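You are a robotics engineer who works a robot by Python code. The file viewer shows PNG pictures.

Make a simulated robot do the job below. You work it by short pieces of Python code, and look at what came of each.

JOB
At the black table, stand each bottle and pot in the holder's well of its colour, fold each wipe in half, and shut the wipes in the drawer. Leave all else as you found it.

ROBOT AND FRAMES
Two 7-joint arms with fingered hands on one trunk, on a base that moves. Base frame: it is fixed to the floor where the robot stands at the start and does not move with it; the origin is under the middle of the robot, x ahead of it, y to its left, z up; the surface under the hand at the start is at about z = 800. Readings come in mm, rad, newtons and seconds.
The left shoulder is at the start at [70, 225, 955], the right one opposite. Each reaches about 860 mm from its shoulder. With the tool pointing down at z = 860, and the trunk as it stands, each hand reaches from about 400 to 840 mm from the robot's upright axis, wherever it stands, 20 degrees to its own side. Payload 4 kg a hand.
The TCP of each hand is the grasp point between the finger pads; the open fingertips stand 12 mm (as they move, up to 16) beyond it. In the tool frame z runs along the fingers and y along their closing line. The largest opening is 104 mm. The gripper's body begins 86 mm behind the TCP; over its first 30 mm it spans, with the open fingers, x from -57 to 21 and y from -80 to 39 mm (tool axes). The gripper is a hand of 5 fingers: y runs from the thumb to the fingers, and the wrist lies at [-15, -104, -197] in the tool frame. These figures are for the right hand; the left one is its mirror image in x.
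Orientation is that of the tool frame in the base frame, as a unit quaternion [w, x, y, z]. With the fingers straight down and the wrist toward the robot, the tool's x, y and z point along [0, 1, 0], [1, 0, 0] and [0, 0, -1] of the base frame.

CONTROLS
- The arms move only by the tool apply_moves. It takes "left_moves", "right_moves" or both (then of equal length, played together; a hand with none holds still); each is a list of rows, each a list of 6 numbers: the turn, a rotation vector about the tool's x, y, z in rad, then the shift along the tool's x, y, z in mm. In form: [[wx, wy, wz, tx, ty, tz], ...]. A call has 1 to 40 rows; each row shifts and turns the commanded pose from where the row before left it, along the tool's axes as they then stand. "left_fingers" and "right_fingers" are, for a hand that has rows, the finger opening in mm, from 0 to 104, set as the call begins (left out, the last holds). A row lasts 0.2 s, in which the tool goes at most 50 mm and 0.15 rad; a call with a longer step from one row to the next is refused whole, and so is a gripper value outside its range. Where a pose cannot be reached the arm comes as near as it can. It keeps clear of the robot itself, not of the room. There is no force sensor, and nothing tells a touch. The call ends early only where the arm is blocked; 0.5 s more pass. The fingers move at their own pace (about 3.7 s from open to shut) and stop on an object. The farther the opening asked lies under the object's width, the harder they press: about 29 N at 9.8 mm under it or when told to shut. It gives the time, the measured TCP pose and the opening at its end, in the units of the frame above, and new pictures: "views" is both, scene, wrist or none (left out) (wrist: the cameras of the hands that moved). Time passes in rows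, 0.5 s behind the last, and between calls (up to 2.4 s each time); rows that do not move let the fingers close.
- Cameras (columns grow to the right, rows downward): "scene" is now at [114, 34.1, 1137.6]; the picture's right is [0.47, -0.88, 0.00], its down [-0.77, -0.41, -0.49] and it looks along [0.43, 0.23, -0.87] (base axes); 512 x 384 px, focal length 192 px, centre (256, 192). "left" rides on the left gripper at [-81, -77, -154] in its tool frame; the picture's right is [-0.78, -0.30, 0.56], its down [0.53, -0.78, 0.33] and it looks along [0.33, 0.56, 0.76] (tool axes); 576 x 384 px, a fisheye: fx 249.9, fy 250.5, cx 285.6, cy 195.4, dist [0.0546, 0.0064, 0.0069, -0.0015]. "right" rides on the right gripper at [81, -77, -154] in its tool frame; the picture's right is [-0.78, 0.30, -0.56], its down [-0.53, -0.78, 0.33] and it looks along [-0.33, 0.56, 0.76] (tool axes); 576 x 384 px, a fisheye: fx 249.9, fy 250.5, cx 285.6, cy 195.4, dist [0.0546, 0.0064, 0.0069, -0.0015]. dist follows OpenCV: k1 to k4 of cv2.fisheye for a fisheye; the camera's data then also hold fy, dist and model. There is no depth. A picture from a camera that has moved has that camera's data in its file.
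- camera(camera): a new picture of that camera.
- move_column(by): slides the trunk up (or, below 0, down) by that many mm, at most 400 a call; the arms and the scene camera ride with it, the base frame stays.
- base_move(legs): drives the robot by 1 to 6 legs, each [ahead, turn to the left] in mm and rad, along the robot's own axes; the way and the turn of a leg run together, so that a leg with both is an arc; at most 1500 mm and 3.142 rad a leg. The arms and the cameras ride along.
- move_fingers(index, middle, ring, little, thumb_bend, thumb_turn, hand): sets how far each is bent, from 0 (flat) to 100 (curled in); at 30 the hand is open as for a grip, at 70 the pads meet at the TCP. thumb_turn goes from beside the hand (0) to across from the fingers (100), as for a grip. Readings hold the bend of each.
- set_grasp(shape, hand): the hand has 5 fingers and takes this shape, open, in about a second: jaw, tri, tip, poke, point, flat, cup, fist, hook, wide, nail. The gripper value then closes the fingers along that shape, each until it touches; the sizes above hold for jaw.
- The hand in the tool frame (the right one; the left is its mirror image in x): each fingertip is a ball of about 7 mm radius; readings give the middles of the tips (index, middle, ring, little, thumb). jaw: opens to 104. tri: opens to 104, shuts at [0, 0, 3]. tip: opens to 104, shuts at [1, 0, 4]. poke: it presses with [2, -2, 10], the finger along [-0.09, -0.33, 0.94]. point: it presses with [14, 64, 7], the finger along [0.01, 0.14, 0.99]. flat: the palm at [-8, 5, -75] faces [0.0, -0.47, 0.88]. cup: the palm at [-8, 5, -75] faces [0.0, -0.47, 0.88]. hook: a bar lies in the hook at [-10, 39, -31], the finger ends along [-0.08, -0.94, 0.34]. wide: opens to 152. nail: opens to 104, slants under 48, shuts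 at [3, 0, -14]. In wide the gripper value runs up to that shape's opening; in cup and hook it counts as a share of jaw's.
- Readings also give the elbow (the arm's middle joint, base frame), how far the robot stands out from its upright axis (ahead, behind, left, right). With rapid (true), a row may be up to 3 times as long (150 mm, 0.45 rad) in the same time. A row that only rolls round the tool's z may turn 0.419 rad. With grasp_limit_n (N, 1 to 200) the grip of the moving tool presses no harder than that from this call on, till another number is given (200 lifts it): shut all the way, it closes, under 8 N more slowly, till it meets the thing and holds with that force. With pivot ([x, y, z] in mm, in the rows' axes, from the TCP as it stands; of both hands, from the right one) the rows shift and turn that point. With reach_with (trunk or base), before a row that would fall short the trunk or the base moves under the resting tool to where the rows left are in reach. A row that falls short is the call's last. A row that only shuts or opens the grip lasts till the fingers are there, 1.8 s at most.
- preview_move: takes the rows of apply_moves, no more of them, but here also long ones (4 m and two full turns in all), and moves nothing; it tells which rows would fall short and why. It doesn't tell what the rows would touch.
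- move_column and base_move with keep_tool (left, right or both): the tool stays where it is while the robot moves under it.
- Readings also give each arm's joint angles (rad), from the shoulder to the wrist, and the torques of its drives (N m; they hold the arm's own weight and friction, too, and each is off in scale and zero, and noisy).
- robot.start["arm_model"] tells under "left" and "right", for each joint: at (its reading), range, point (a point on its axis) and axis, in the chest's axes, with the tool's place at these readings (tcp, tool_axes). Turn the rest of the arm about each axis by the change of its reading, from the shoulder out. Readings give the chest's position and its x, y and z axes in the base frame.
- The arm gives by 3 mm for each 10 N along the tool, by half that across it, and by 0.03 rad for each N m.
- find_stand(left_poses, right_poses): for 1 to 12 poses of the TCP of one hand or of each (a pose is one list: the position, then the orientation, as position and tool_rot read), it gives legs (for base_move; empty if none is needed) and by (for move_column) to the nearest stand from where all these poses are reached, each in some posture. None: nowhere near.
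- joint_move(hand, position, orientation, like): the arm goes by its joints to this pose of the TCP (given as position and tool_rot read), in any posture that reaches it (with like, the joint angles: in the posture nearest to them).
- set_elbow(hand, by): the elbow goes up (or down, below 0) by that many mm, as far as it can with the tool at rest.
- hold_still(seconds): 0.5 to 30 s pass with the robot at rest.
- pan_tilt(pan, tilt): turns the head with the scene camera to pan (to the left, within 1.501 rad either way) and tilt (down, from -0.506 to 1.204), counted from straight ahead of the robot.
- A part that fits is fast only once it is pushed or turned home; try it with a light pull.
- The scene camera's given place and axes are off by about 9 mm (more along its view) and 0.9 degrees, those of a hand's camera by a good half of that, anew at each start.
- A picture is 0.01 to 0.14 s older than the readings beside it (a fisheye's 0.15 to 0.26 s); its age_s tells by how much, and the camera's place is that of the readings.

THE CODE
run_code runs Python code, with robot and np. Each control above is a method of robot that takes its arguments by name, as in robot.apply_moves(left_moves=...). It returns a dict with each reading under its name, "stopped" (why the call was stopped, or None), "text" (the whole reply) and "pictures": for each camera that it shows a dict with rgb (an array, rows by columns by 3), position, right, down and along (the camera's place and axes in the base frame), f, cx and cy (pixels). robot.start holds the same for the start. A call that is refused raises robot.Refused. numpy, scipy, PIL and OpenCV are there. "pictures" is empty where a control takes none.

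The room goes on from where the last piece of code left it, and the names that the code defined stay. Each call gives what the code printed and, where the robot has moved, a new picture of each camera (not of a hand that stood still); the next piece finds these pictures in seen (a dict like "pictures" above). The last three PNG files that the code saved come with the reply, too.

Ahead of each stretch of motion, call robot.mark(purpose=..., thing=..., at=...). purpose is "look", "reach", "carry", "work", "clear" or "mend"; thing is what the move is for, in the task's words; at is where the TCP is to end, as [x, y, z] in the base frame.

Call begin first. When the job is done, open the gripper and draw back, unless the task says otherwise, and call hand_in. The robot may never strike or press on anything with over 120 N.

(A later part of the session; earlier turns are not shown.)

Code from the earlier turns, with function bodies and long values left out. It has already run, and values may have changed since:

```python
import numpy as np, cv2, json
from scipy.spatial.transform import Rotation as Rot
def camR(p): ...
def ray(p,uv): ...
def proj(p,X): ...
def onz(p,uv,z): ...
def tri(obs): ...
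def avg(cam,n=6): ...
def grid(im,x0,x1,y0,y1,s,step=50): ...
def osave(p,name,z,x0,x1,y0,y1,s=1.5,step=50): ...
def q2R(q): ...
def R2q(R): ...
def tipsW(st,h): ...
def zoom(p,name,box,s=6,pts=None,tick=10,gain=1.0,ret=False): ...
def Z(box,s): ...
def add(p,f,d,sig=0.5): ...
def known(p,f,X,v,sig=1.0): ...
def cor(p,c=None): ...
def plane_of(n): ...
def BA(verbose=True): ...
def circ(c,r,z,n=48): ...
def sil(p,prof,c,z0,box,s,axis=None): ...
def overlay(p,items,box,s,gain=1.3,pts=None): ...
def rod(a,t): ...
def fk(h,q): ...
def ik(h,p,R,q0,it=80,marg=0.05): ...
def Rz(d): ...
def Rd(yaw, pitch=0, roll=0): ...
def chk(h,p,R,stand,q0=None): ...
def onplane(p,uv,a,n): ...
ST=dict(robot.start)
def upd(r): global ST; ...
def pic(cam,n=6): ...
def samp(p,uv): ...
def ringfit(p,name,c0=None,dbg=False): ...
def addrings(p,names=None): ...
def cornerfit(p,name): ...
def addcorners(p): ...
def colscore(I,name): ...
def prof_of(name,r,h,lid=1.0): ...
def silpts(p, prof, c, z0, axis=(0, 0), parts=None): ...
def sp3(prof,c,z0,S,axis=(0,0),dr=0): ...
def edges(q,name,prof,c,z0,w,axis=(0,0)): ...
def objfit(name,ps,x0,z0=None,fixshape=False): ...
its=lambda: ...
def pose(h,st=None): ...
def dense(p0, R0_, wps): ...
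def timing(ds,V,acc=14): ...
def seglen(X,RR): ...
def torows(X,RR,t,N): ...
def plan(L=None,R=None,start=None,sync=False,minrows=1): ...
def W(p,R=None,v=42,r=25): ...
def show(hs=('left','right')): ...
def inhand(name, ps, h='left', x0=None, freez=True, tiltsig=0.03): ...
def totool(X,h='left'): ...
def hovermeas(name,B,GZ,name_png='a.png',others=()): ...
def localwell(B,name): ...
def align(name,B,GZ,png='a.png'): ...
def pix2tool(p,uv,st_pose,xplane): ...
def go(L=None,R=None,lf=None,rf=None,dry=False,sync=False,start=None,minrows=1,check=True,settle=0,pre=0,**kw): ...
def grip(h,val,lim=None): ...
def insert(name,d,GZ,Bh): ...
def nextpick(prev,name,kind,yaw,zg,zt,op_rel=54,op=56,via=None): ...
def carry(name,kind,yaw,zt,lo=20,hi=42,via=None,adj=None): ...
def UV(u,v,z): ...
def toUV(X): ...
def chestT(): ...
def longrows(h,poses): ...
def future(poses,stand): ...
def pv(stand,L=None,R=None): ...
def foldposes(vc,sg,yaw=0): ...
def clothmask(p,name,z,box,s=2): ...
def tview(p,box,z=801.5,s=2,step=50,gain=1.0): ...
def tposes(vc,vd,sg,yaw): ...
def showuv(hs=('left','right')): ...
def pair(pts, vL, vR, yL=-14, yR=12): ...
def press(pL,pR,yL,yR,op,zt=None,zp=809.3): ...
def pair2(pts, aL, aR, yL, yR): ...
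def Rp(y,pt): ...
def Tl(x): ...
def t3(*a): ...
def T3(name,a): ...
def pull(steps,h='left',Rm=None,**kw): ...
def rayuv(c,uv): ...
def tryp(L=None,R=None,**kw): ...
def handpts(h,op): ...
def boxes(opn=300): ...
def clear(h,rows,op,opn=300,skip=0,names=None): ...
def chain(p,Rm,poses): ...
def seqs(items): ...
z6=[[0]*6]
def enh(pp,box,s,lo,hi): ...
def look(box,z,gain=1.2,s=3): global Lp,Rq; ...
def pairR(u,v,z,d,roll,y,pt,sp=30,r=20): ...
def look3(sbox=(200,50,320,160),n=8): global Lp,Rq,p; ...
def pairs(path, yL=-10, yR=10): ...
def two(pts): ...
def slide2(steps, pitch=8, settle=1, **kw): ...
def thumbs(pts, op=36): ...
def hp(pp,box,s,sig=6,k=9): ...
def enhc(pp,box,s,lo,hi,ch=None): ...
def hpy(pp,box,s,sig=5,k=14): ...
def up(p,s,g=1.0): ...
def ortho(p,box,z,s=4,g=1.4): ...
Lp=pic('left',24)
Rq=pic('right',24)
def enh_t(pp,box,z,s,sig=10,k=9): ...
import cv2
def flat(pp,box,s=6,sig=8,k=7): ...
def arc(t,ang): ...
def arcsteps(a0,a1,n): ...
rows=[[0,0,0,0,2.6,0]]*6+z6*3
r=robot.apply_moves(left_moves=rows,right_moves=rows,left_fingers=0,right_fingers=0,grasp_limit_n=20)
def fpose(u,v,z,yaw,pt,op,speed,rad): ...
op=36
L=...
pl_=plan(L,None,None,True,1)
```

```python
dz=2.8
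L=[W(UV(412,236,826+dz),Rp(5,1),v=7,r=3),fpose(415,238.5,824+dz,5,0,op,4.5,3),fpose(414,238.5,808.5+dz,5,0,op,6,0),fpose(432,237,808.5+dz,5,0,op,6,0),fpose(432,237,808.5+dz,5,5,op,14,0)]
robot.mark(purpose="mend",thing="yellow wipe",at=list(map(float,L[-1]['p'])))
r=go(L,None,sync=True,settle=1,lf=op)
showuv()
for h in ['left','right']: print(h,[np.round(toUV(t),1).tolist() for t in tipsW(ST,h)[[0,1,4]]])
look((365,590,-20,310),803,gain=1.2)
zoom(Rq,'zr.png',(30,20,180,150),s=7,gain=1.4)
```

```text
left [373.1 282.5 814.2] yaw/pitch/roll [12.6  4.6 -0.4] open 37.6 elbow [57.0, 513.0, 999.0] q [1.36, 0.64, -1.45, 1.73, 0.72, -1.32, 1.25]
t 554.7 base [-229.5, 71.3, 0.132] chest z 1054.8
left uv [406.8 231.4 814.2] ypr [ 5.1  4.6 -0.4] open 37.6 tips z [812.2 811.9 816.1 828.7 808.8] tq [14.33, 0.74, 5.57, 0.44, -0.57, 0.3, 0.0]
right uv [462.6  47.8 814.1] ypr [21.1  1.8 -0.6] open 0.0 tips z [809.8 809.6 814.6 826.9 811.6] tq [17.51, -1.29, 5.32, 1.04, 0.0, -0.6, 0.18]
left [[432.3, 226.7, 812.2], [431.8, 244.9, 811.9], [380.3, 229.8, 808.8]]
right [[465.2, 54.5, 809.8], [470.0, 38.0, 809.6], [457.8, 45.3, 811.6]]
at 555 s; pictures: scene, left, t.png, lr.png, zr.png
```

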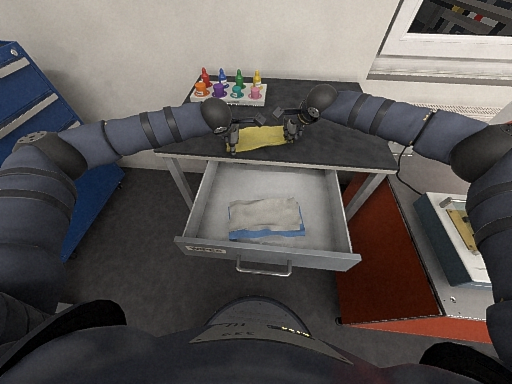

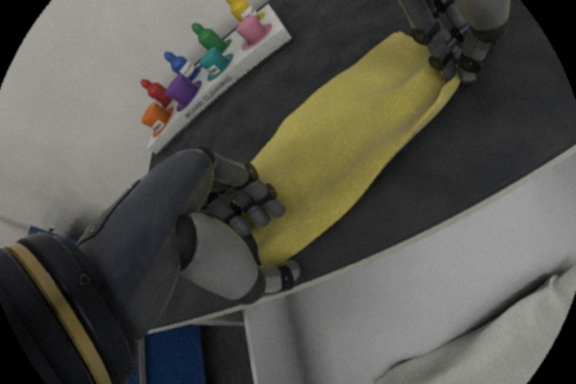

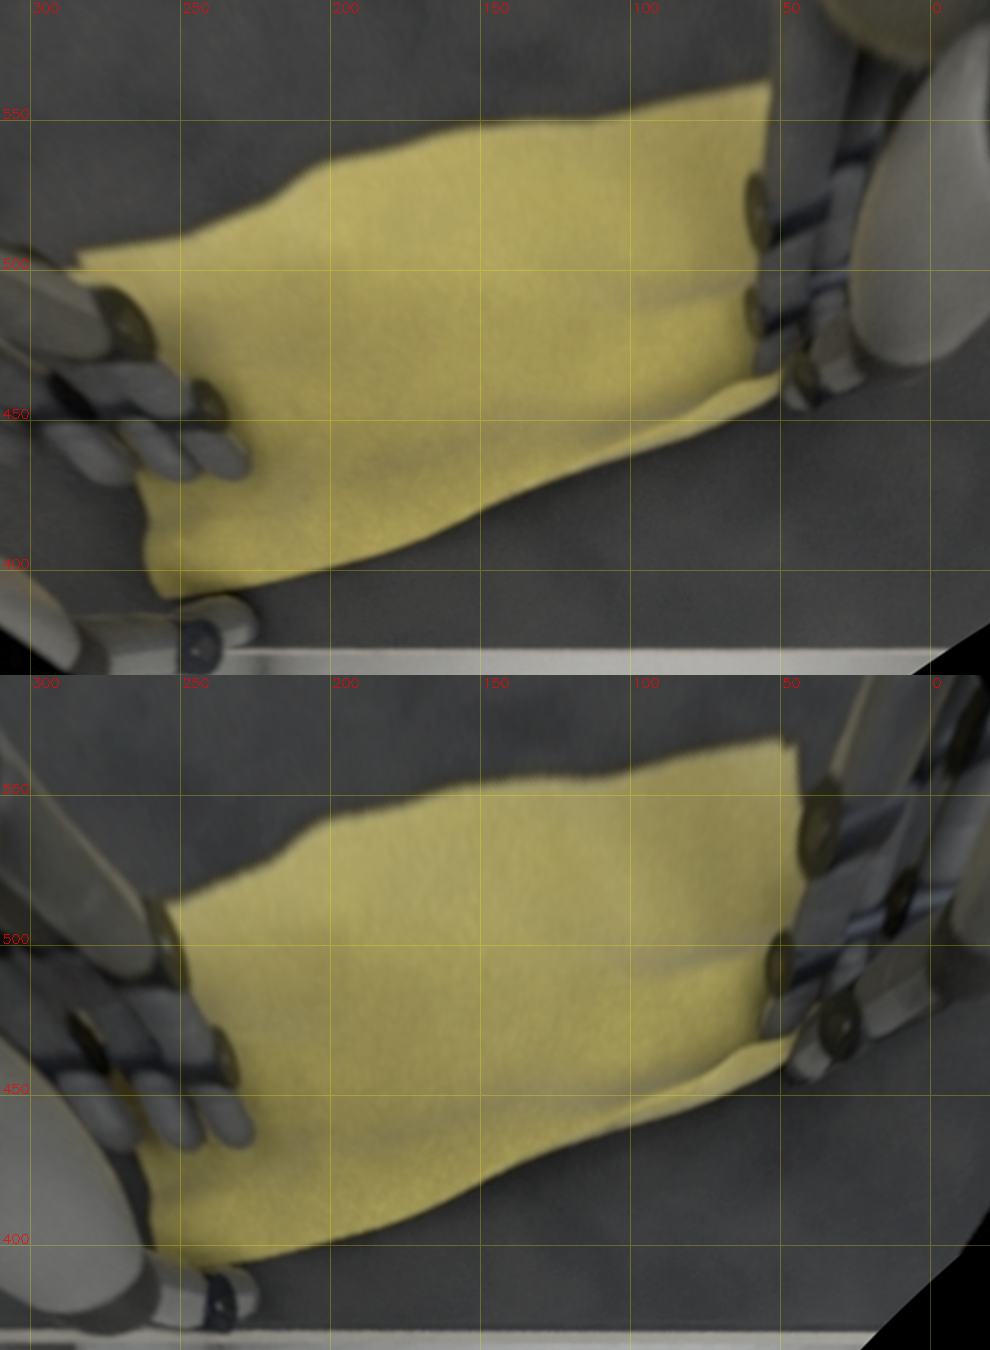

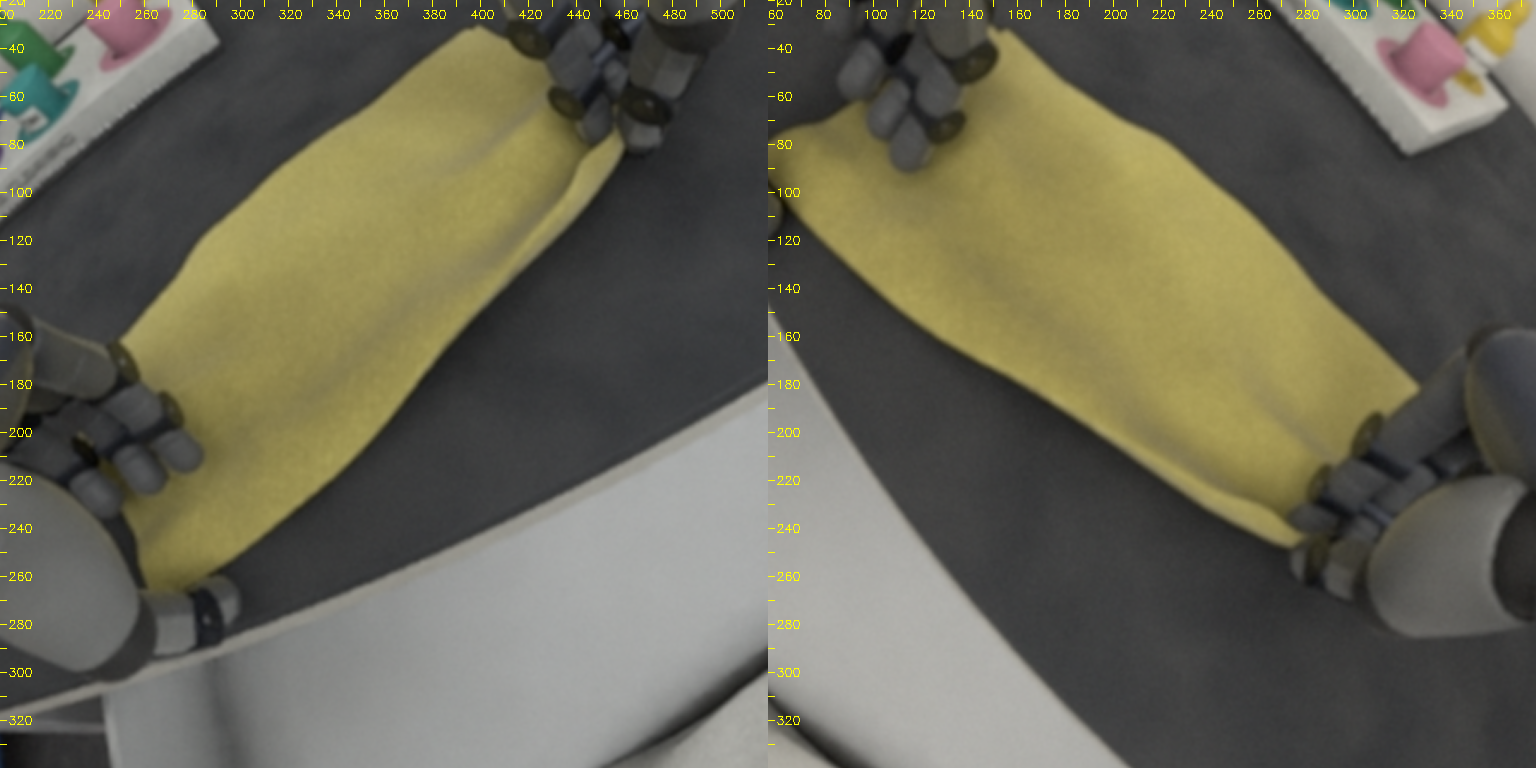

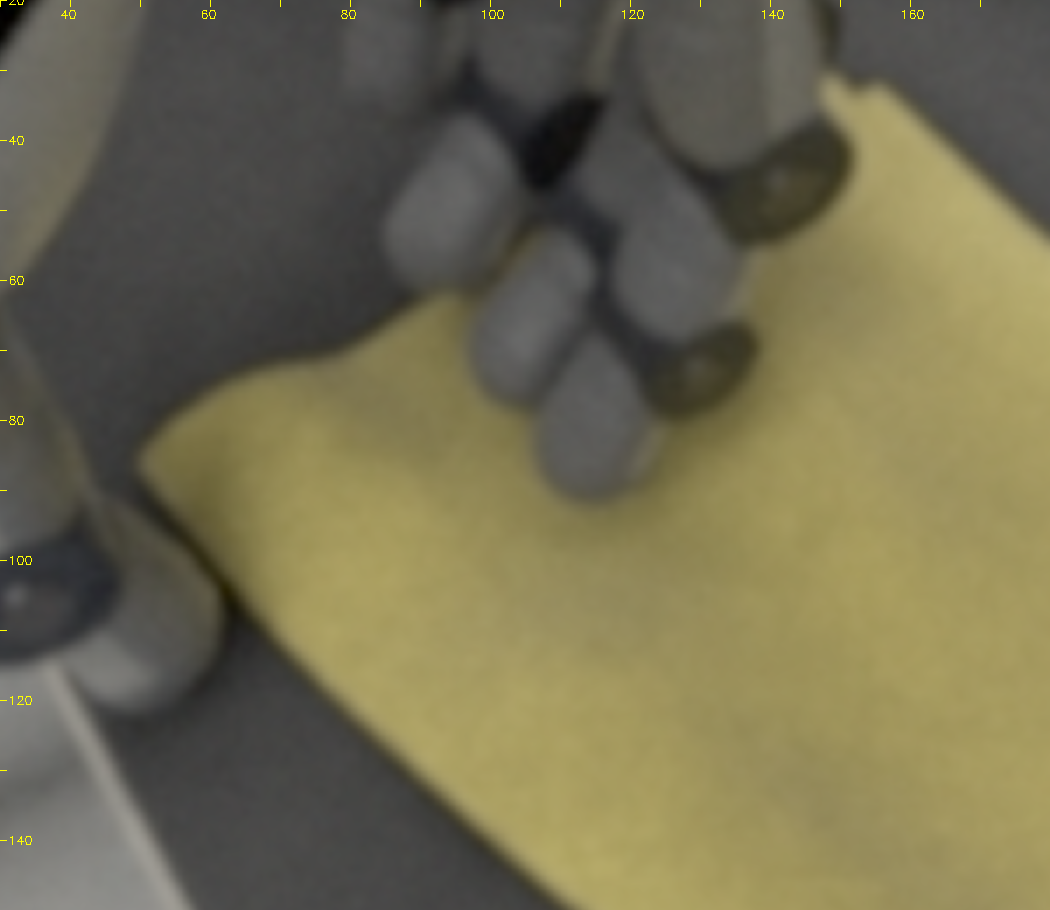

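```python
# first row: tip about the thumb (fingers down 1.4 mm) and press 0.6 mm more
a=np.radians(1.6)
rows=[[a,0,0,0,3.1,0.7+0.6]]+[[0,0,0,0,3.1,0]]*6+z6*4
# check the sense of the turn
Rm=Rp(5,5); R2=Rm@Rot.from_rotvec([a,0,0]).as_matrix()
print((Rm@np.array([0,26,3]))[2],(R2@np.array([0,26,3]))[2])
assert (R2@np.array([0,26,3]))[2]<(Rm@np.array([0,26,3]))[2]
r=robot.apply_moves(left_moves=rows,left_fingers=0,grasp_limit_n=20); upd(r)
showuv()
print(ST['left_fingertips'], ST['right_fingertips'])
look((365,590,-20,310),803,gain=1.2)
zoom(Rq,'zr.png',(30,20,180,150),s=7,gain=1.4)
```

```text
-0.7311577846051427 -1.4613456296242955
left uv [428.6 232.9 814.1] ypr [ 4.9  3.3 -0.4] open 0.0 tips z [811.6 809.7 813.6 825.8 811.2] tq [15.22, 1.28, 5.85, -0.15, -0.83, -0.04, -0.01]
right uv [462.5  47.7 814.3] ypr [21.2  1.8 -0.6] open 0.0 tips z [810.  809.5 814.8 827.1 811.8] tq [17.51, -1.15, 5.22, 1.07, -0.02, -0.43, 0.21]
[[-4.5, -2.6, 2.4], [12.9, 1.2, 4.4], [28.1, 0.6, 0.3], [42.6, 2.0, -11.9], [-0.1, -8.8, 2.4]] [[5.3, 4.7, 4.4], [-10.6, 3.5, 5.0], [-28.2, 0.0, -0.2], [-42.8, 2.1, -12.3], [-0.6, -5.5, 2.3]]
at 557 s; pictures: scene, left, t.png, lr.png, zr.png
```

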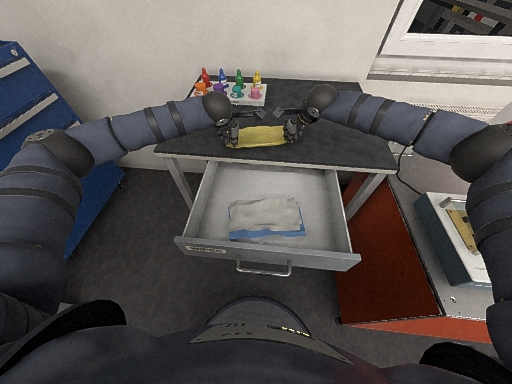

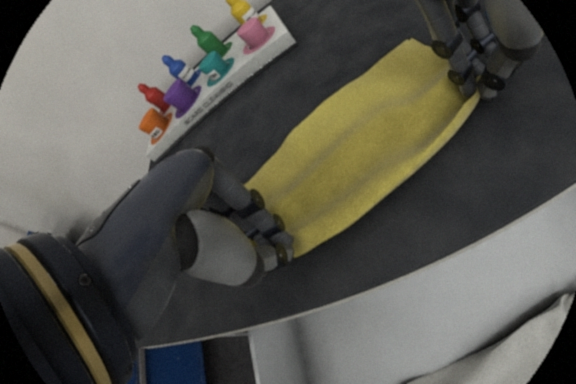

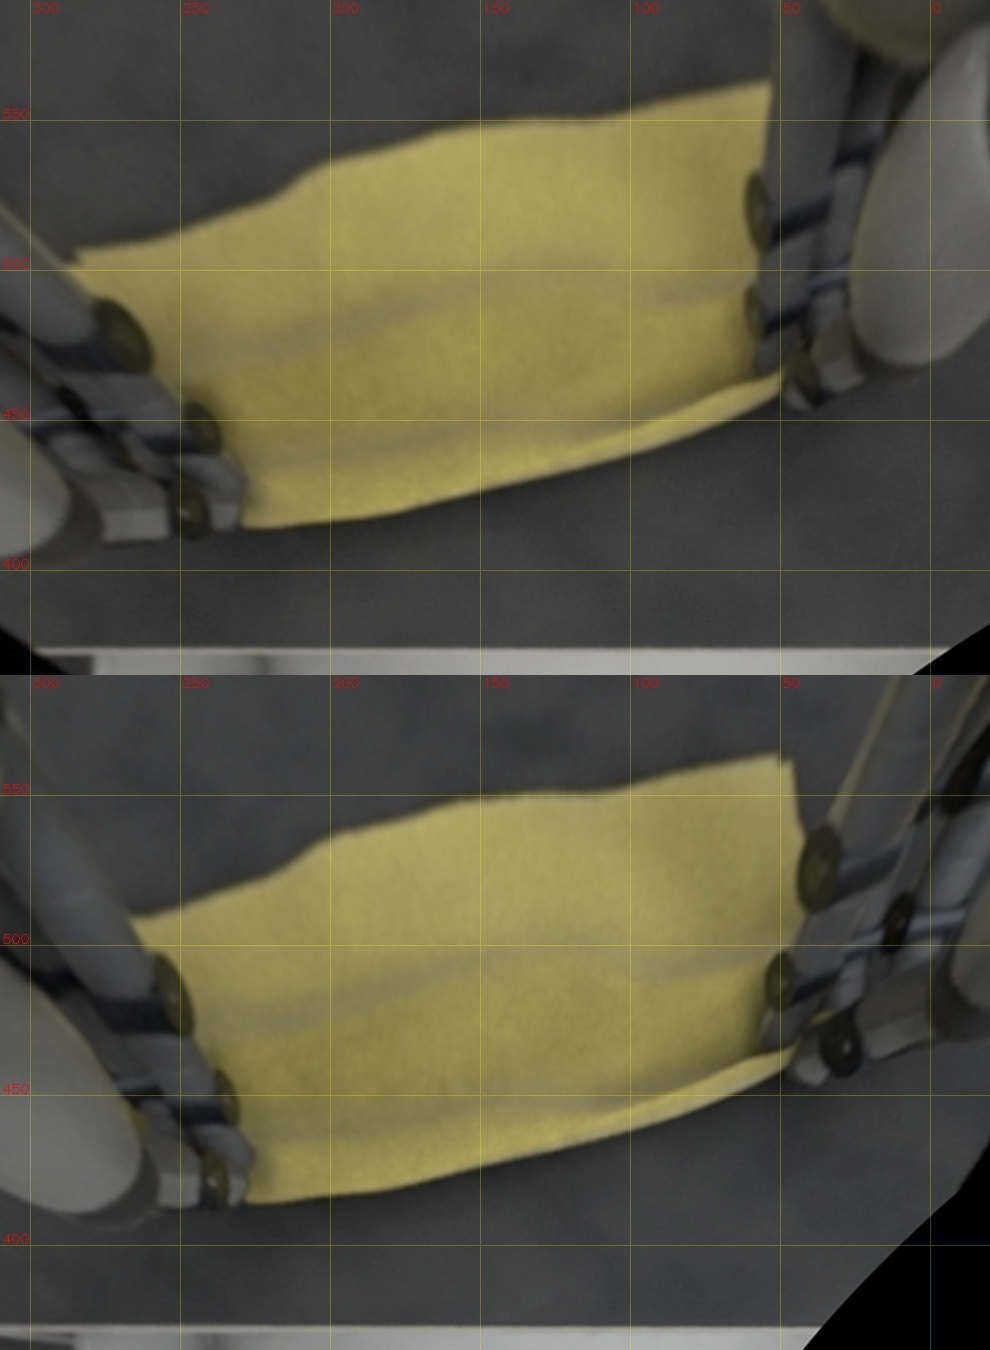

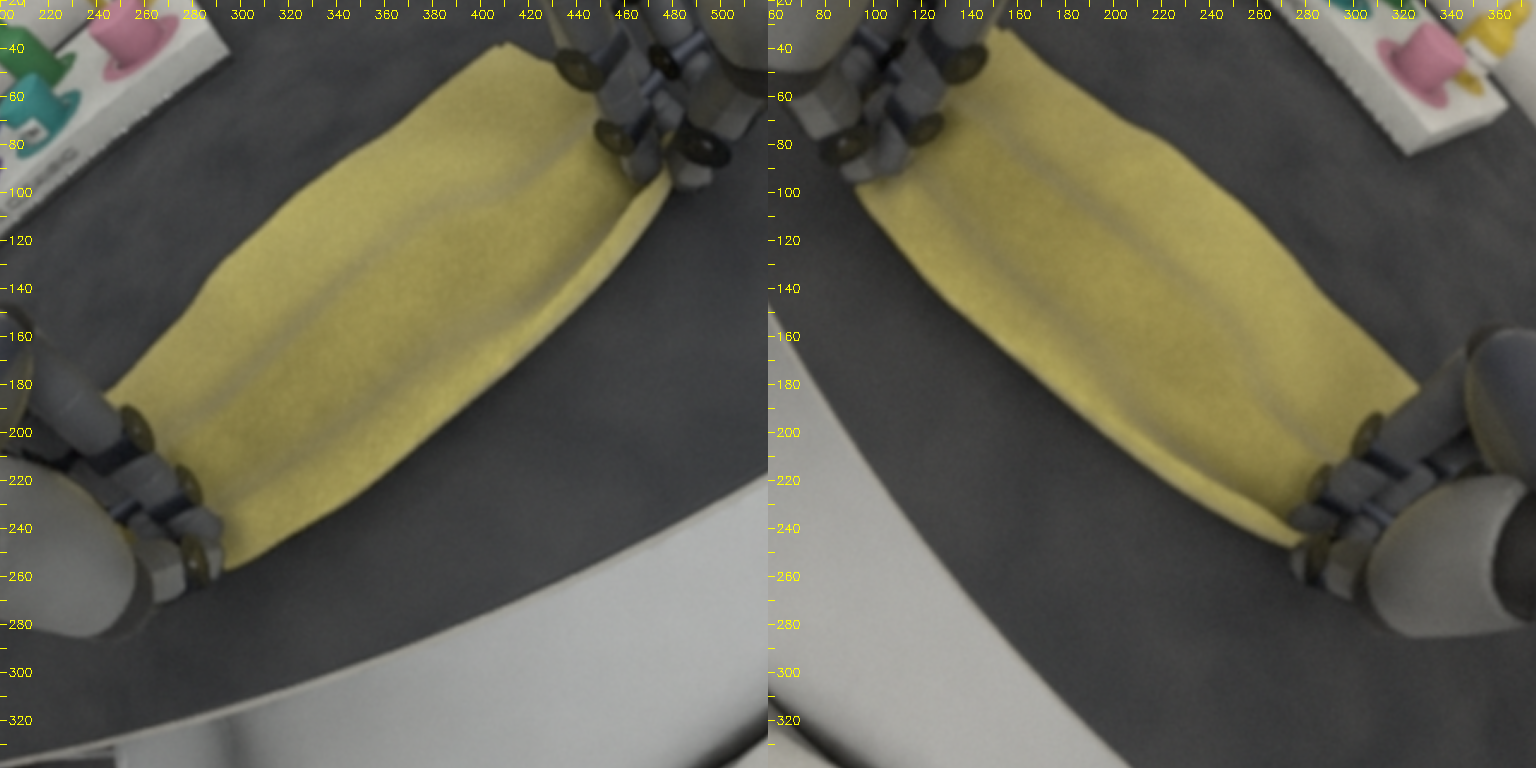

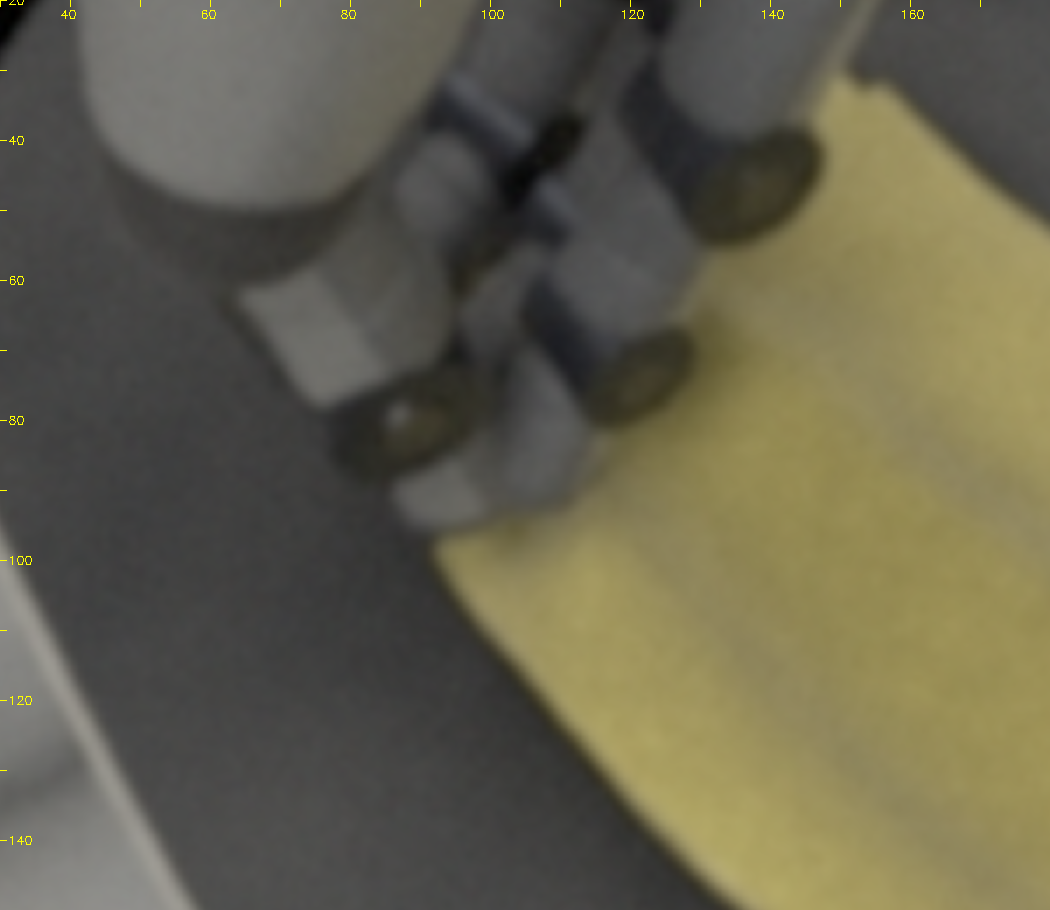

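```python
L=[W(UV(428,233,832),Rp(5,3),v=9,r=5),W(UV(412,234,842),Rp(5,2),v=6,r=0)]
R=[W(UV(465,49,830),Rp(21,2),v=9,r=5),W(UV(474,55,864),Rp(21,2),v=9,r=0)]
print(tryp(L,R,sync=True))
robot.mark(purpose="mend",thing="yellow wipe",at=list(map(float,UV(412,234,837))))
r=go(L,R,sync=True,settle=1,lf=36)
showuv()
print(ST['left_fingertips'], ST['right_fingertips'])
look((365,590,-20,310),803,gain=1.2)
p=pic('scene',8); zoom(p,'s.png',(205,95,320,165),s=10,gain=1.1)
```

```text
(9, 'every row is in reach')
left [378.1 287.3 838.3] yaw/pitch/roll [12.6  1.6 -0.3] open 37.3 elbow [62.0, 512.0, 1016.0] q [1.42, 0.63, -1.44, 1.68, 0.84, -1.35, 1.18]
right [464.  117.2 861.4] yaw/pitch/roll [28.7  1.6 -0.5] open 0.0 elbow [195.0, -201.0, 1064.0] q [1.6, 0.35, -1.62, 1.25, -1.92, 0.98, -2.5]
t 559.6 base [-229.5, 71.3, 0.132] chest z 1054.1
left uv [412.4 235.5 838.3] ypr [ 5.1  1.6 -0.3] open 37.3 tips z [835.  836.  838.8 851.4 834.1] tq [17.62, 0.73, 7.89, 0.93, -0.74, 0.35, -0.02]
right uv [475.3  55.6 861.4] ypr [21.2  1.6 -0.5] open 0.0 tips z [857.1 856.6 861.8 874.1 858.9] tq [20.66, -0.16, 6.05, 0.26, -0.31, -0.64, 0.16]
[[-5.9, 25.0, 4.0], [10.7, 25.3, 2.9], [27.6, 26.1, 0.1], [43.2, 26.2, -12.6], [-0.6, -25.1, 3.5]] [[5.3, 4.7, 4.4], [-10.6, 3.5, 5.0], [-28.2, 0.0, -0.2], [-42.8, 2.1, -12.3], [-0.6, -5.5, 2.3]]
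at 560 s; pictures: scene, right, left, t.png, lr.png, s.png
```

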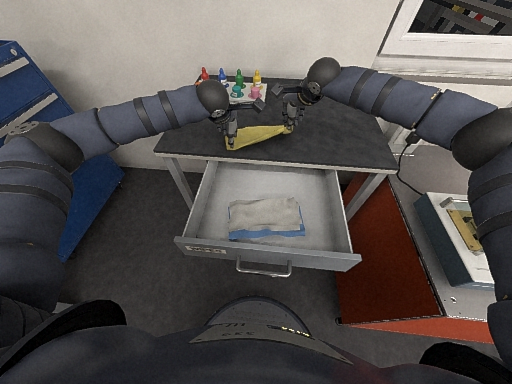

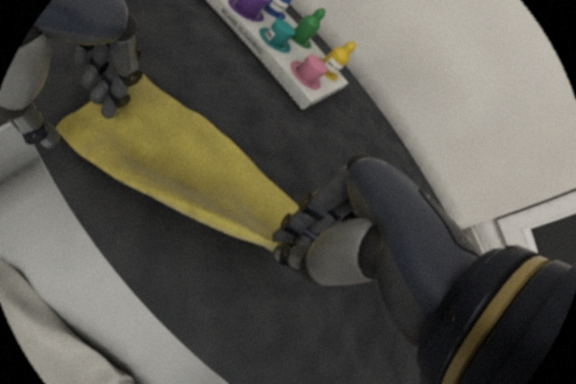

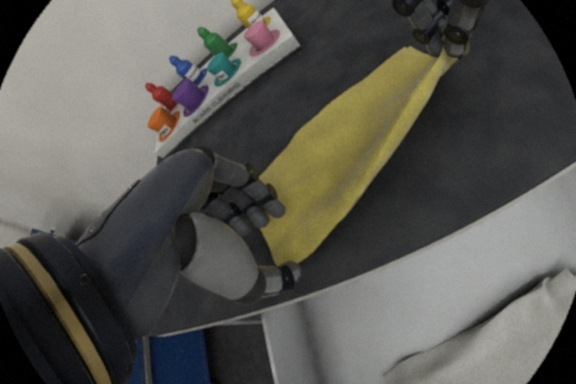

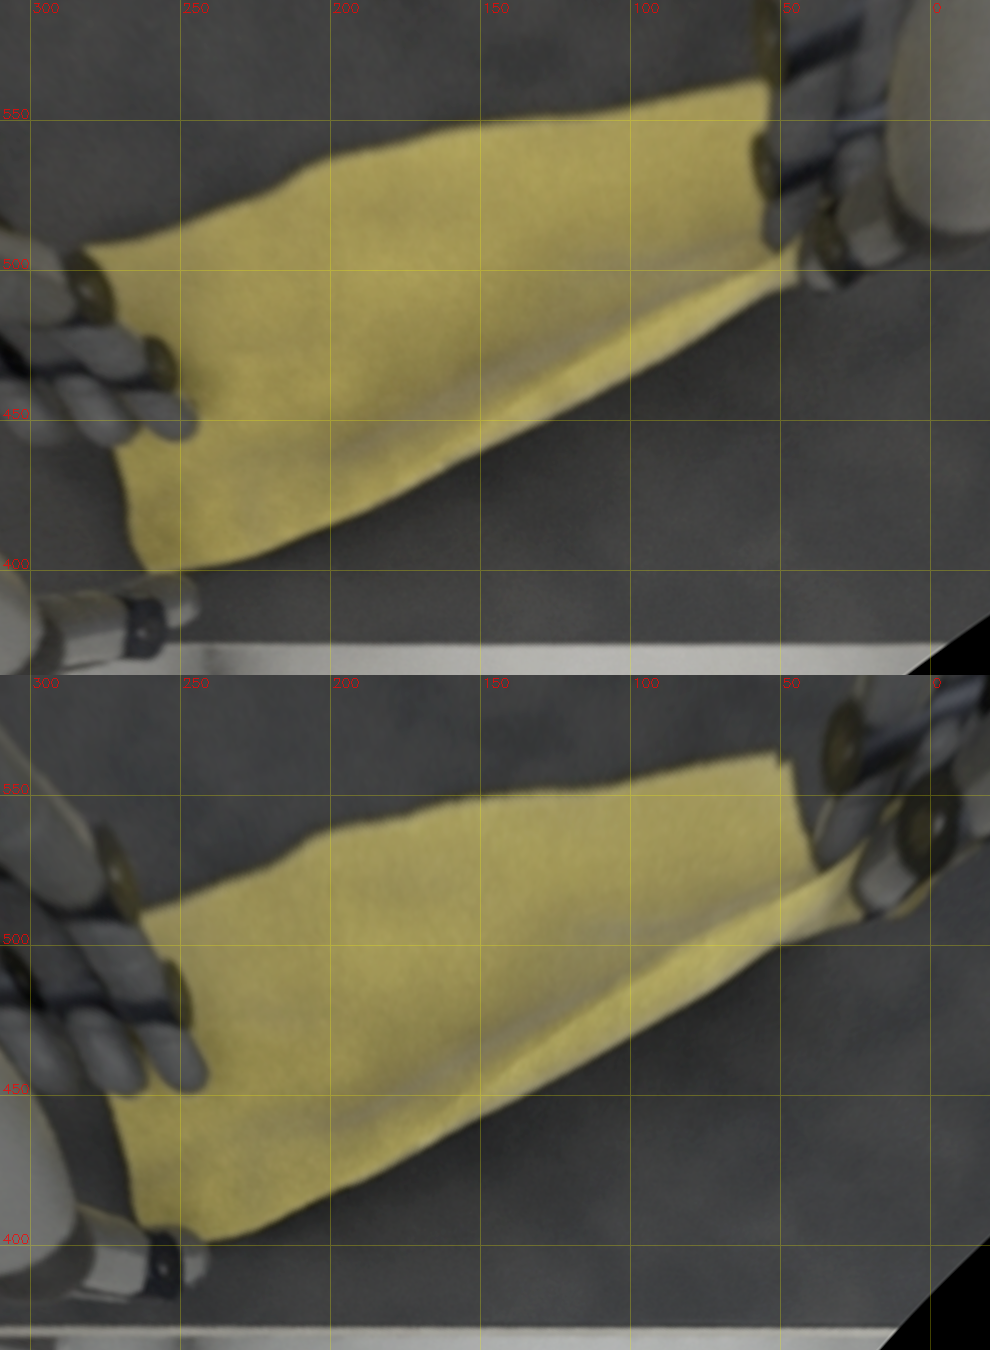

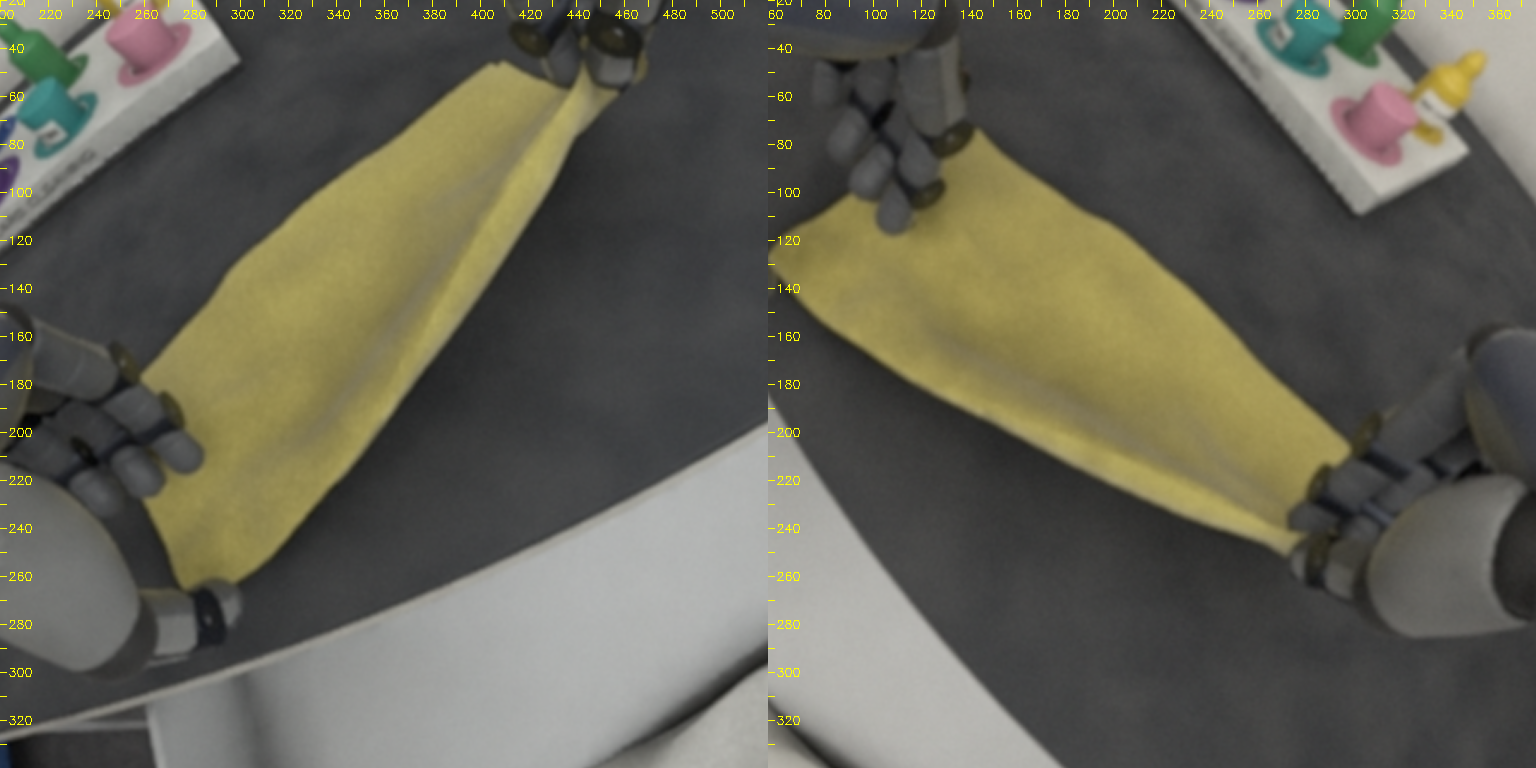

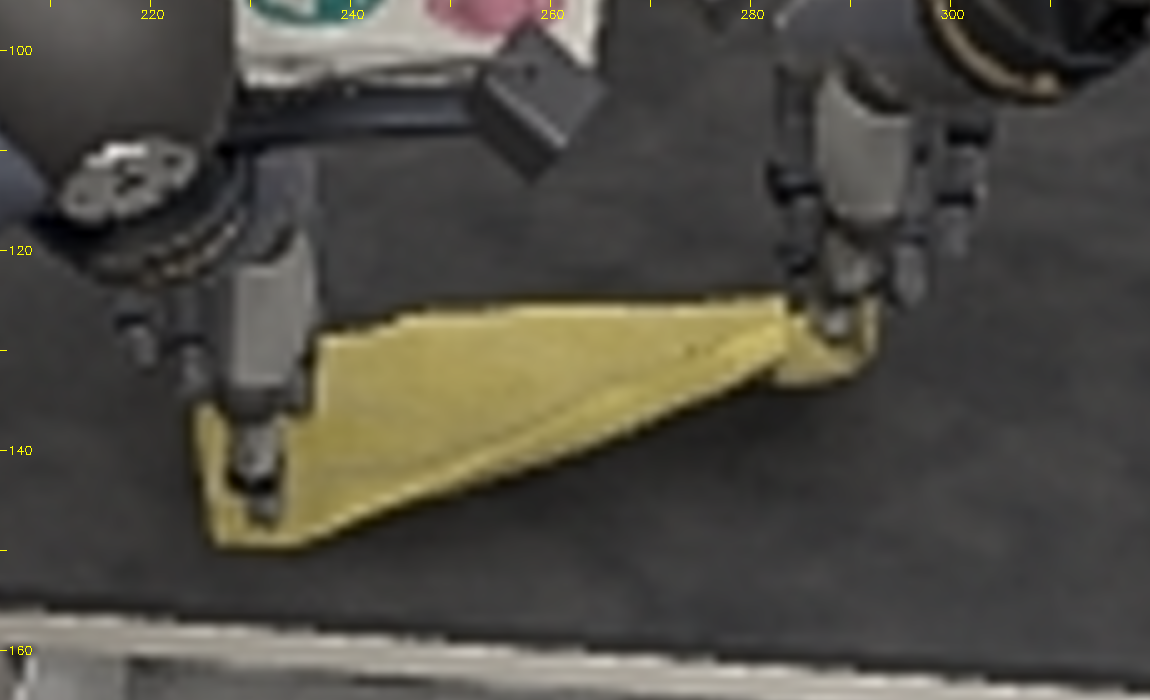

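```python
def ymask(pp):
    a=np.array(pp['rgb'],np.float32); return (a[...,0]+a[...,1])/2-a[...,2]
def nearb(pp,z,vs,u0=370,u1=470,thr=None):
    c=cor(pp); m=ymask(pp); out=[]
    us=np.arange(u0,u1,0.5)
    for v in vs:
        X=np.array([UV(u,v,z) for u in us]); q=np.array(proj(c,X),np.float32)
        val=cv2.remap(m,q[:,0][None],q[:,1][None],cv2.INTER_LINEAR)[0]
        t=0.5*np.percentile(val,90) if thr is None else thr
        i=np.argmax(val>t); out.append(us[i])
    return np.array(out)
vs=[255,245,235,225,215,205,195,180,160]
for z in (803,810,817,824,831):
    print(z); 
    for nme,pp in (('L',Lp),('R',Rq),('S',p)): print('  ',nme,nearb(pp,z,vs))
print([toUV(cor(q)['position']).round() for q in (Lp,Rq,p)])
```

```text
803
   L [407.  404.  403.  405.5 410.  415.  420.  427.  438. ]
   R [399.5 401.5 402.5 405.5 409.5 413.5 417.5 424.5 435.5]
   S [401.  397.  400.5 404.5 411.5 419.  426.  435.  448.5]
810
   L [404.5 404.  399.5 402.  406.  411.  416.  423.  434. ]
   R [399.  399.5 401.  403.  406.5 411.  414.5 421.5 432. ]
   S [395.  390.  392.  395.5 402.  409.5 417.  426.  440. ]
817
   L [404.  402.  397.5 398.5 402.  407.  412.  418.5 430. ]
   R [405.5 397.5 399.5 401.  404.  408.  412.  418.5 429. ]
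   S [389.5 383.  383.  386.5 393.  400.5 408.  417.5 431. ]
824
   L [420.5 399.  397.5 395.5 398.  403.  408.  414.5 426. ]
   R [385.5 397.  397.5 399.  401.5 405.5 409.5 415.5 426. ]
   S [389.  376.  374.  378.  384.  391.  398.5 409.  422.5]
831
   L [393.5 397.  396.5 392.5 394.5 399.  404.  411.  422. ]
   R [370.  404.  395.5 397.5 399.5 402.5 407.  413.  423. ]
   S [393.5 370.  370.  370.  375.  382.  389.5 400.5 413.5]
[array([338., 145., 989.]), array([ 371.,  106., 1017.]), array([ -95.,  108., 1246.])]
at 560 s; pictures: none, as the robot has not moved
```

```python
R=[W(UV(490,70,880),Rp(25,2),v=14,r=12),W(UV(510,92,888),Rp(30,2),v=14,r=0)]
print(tryp(None,R,sync=True))
robot.mark(purpose="mend",thing="yellow wipe",at=list(map(float,UV(510,92,888))))
r=go(None,R,sync=True,settle=1)
showuv()
print(ST['right_fingertips'])
look((365,590,-20,310),803,gain=1.2)
p=pic('scene',8); zoom(p,'s.png',(205,95,320,165),s=10,gain=1.1)
for z in (803,810,817,824):
    print(z); 
    for nme,pp in (('L',Lp),('R',Rq),('S',p)): print('  ',nme,nearb(pp,z,vs,370,500))
```

```text
(5, 'every row is in reach')
right [493.3 158.  888.2] yaw/pitch/roll [37.3  1.7 -1.1] open 0.0 elbow [199.0, -143.0, 1068.0] q [1.61, 0.18, -1.55, 0.93, -1.75, 0.96, -2.86]
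t 561.1 base [-229.5, 71.3, 0.132] chest z 1054.1
left uv [412.5 235.3 838.2] ypr [ 5.1  1.6 -0.3] open 37.3 tips z [834.9 835.9 838.7 851.3 834. ] tq [17.15, 0.39, 8.04, 0.65, -0.81, 0.37, 0.08]
right uv [509.7  92.3 888.2] ypr [29.8  1.7 -1.1] open 0.0 tips z [883.8 883.5 888.9 901.4 885.8] tq [21.66, -0.07, 5.26, 0.62, -0.2, -0.81, 0.21]
[[5.3, 4.7, 4.4], [-10.6, 3.5, 5.0], [-28.2, 0.0, -0.2], [-42.8, 2.1, -12.3], [-0.6, -5.5, 2.3]]
803
   L [407.5 404.5 402.  405.5 411.5 418.  424.  435.5 455.5]
   R [398.5 400.5 402.5 405.5 409.  413.  417.5 429.  447.5]
   S [400.5 396.  400.  405.  414.5 426.5 435.5 447.5 465.5]
810
   L [404.5 404.  399.  401.5 407.  414.  419.5 430.5 450.5]
   R [398.5 400.  401.5 404.  407.5 412.  416.  427.  445.5]
   S [394.  389.5 391.  396.  405.  417.  426.  438.5 457. ]
817
   L [407.  402.  397.5 398.  402.5 409.5 415.5 426.  445.5]
   R [403.5 399.  401.  403.  406.5 410.5 414.5 424.  443. ]
   S [389.5 382.5 382.  387.  395.  407.5 417.  429.  447.5]
824
   L [420.5 399.  398.  395.  398.  404.5 411.  420.5 440. ]
   R [419.  398.5 400.5 402.  405.  409.  413.  421.5 441. ]
   S [390.  375.5 373.5 378.  385.5 397.  408.  419.5 438. ]
at 561 s; pictures: scene, right, t.png, lr.png, s.png
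```

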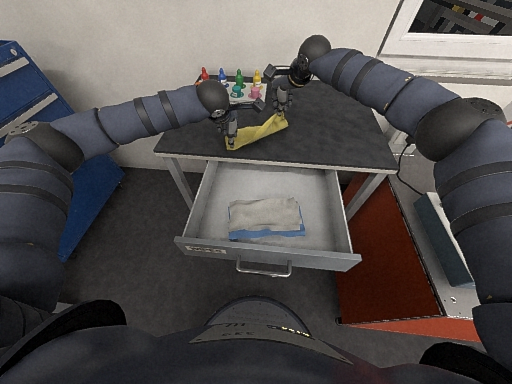

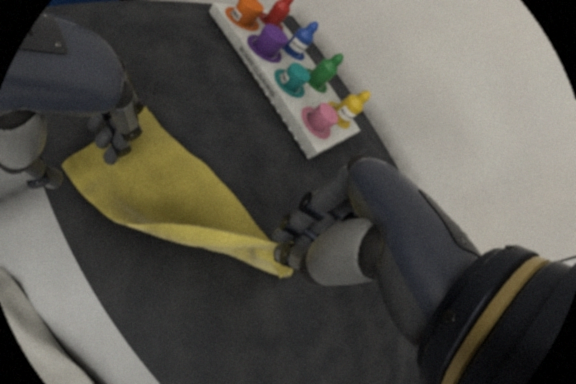

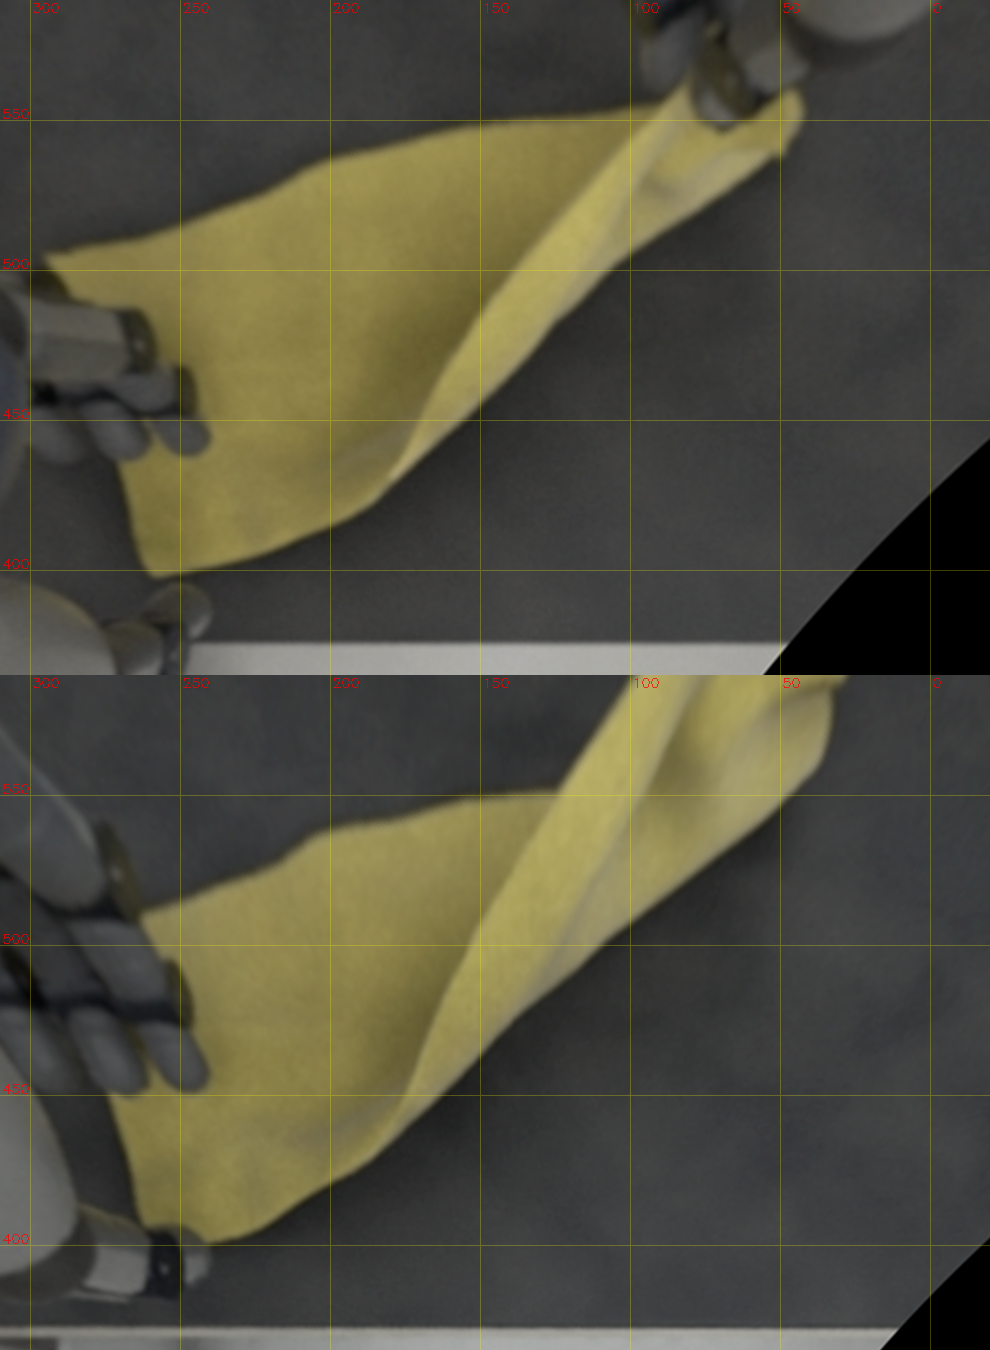

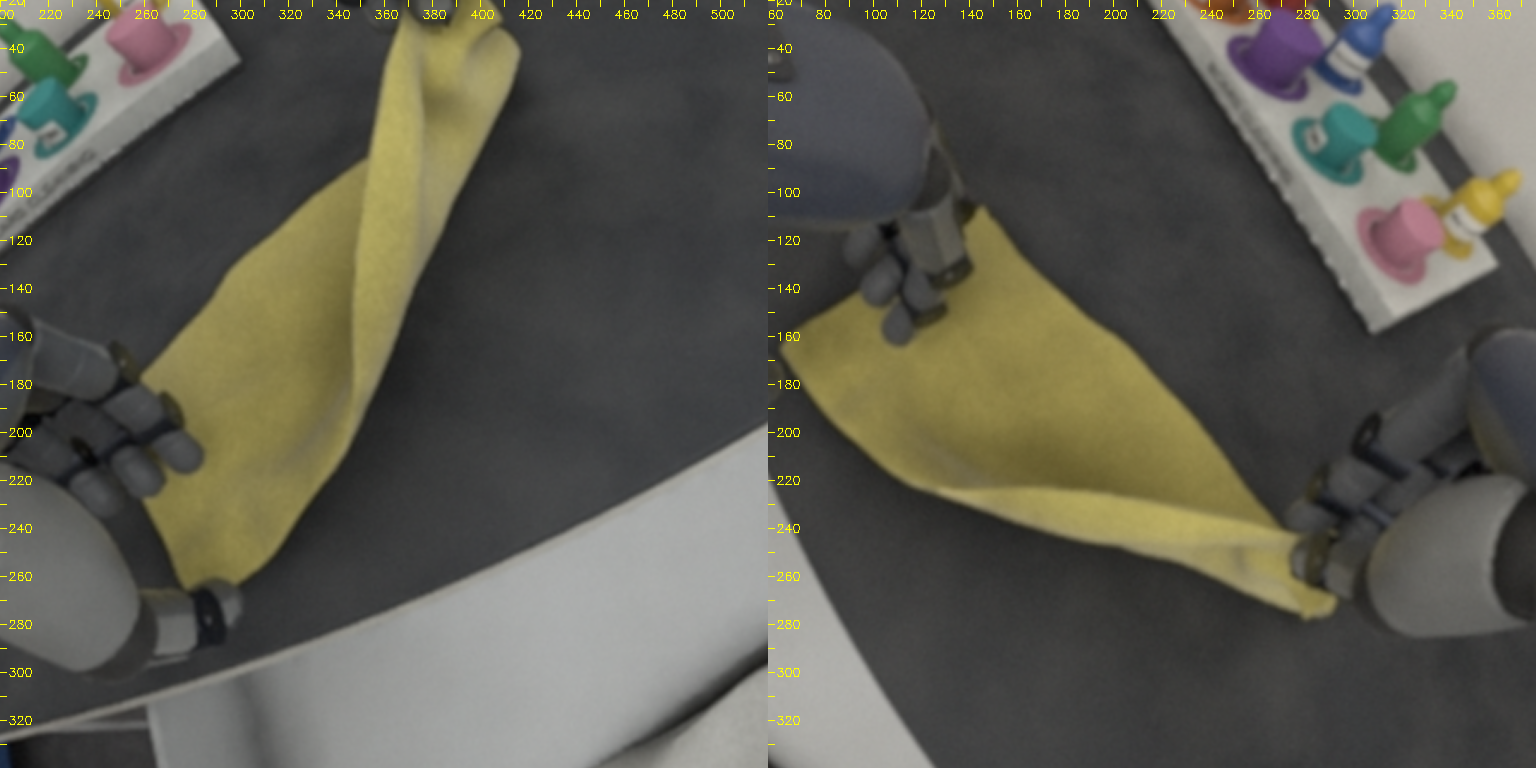

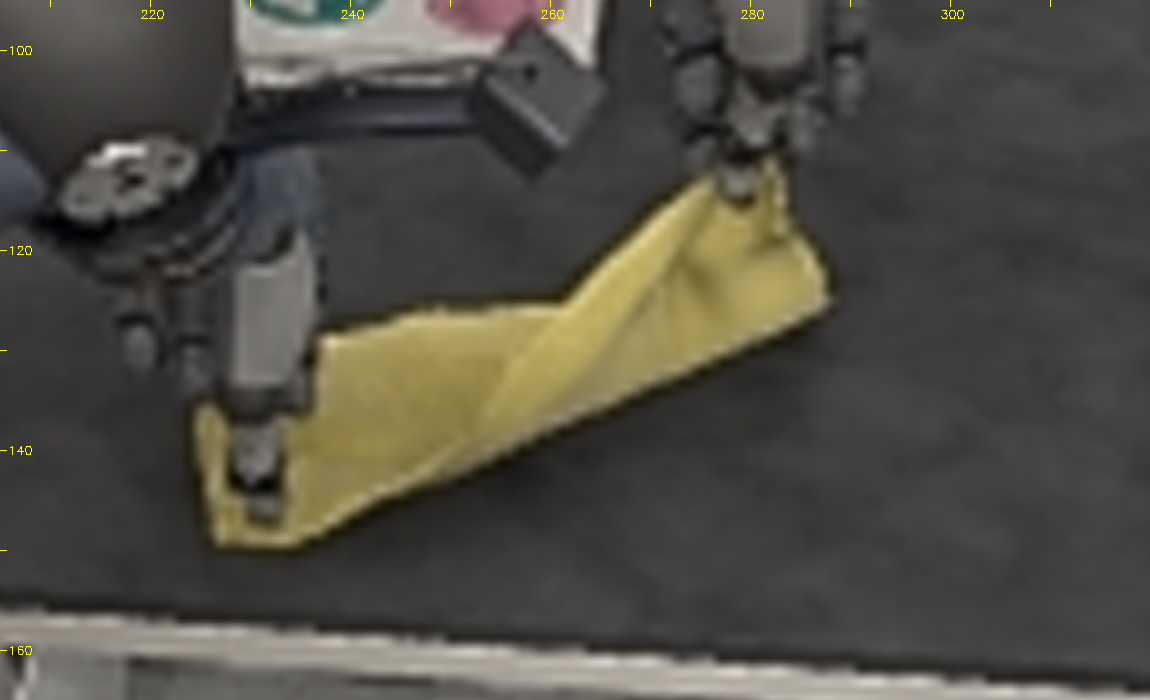

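```python
L=[fpose(437,216,834,16,2,32,14,8),fpose(437,213,808.6,17,2,32,7,0)]
print(toUV(L[-1]['p']))
print(tryp(L,None,sync=True))
robot.mark(purpose="mend",thing="yellow wipe",at=list(map(float,L[-1]['p'])))
r=go(L,None,sync=True,settle=1,lf=32)
showuv()
for h in ['left','right']: print(h,[np.round(toUV(t),1).tolist() for t in tipsW(ST,h)[[0,1,4]]])
look((365,590,-20,310),803,gain=1.2)
p=pic('scene',8); zoom(p,'s.png',(205,95,320,165),s=10,gain=1.1)
```

```text
[415.1 203.7 811.5]
(9, 'every row is in reach')
left [384.9 256.  813. ] yaw/pitch/roll [24.6  2.  -0.6] open 31.9 elbow [88.0, 472.0, 999.0] q [1.38, 0.48, -1.45, 1.6, 0.73, -1.49, 1.43]
t 563.3 base [-229.5, 71.3, 0.132] chest z 1054.2
left uv [415.  203.6 813. ] ypr [17.1  2.  -0.6] open 31.9 tips z [810.  809.7 813.1 825.1 808.8] tq [16.13, 0.51, 6.58, 0.41, -0.69, 0.15, 0.01]
right uv [509.3  92.1 888.7] ypr [29.6  1.8 -1.1] open 0.0 tips z [884.3 884.  889.5 901.9 886.2] tq [21.29, 0.08, 5.18, 0.34, -0.09, -0.76, 0.15]
left [[439.1, 204.5, 810.0], [433.5, 220.9, 809.7], [392.5, 196.5, 808.8]]
right [[510.9, 99.0, 884.3], [517.7, 84.6, 884.0], [504.9, 88.9, 886.2]]
at 563 s; pictures: scene, left, t.png, lr.png, s.png
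```

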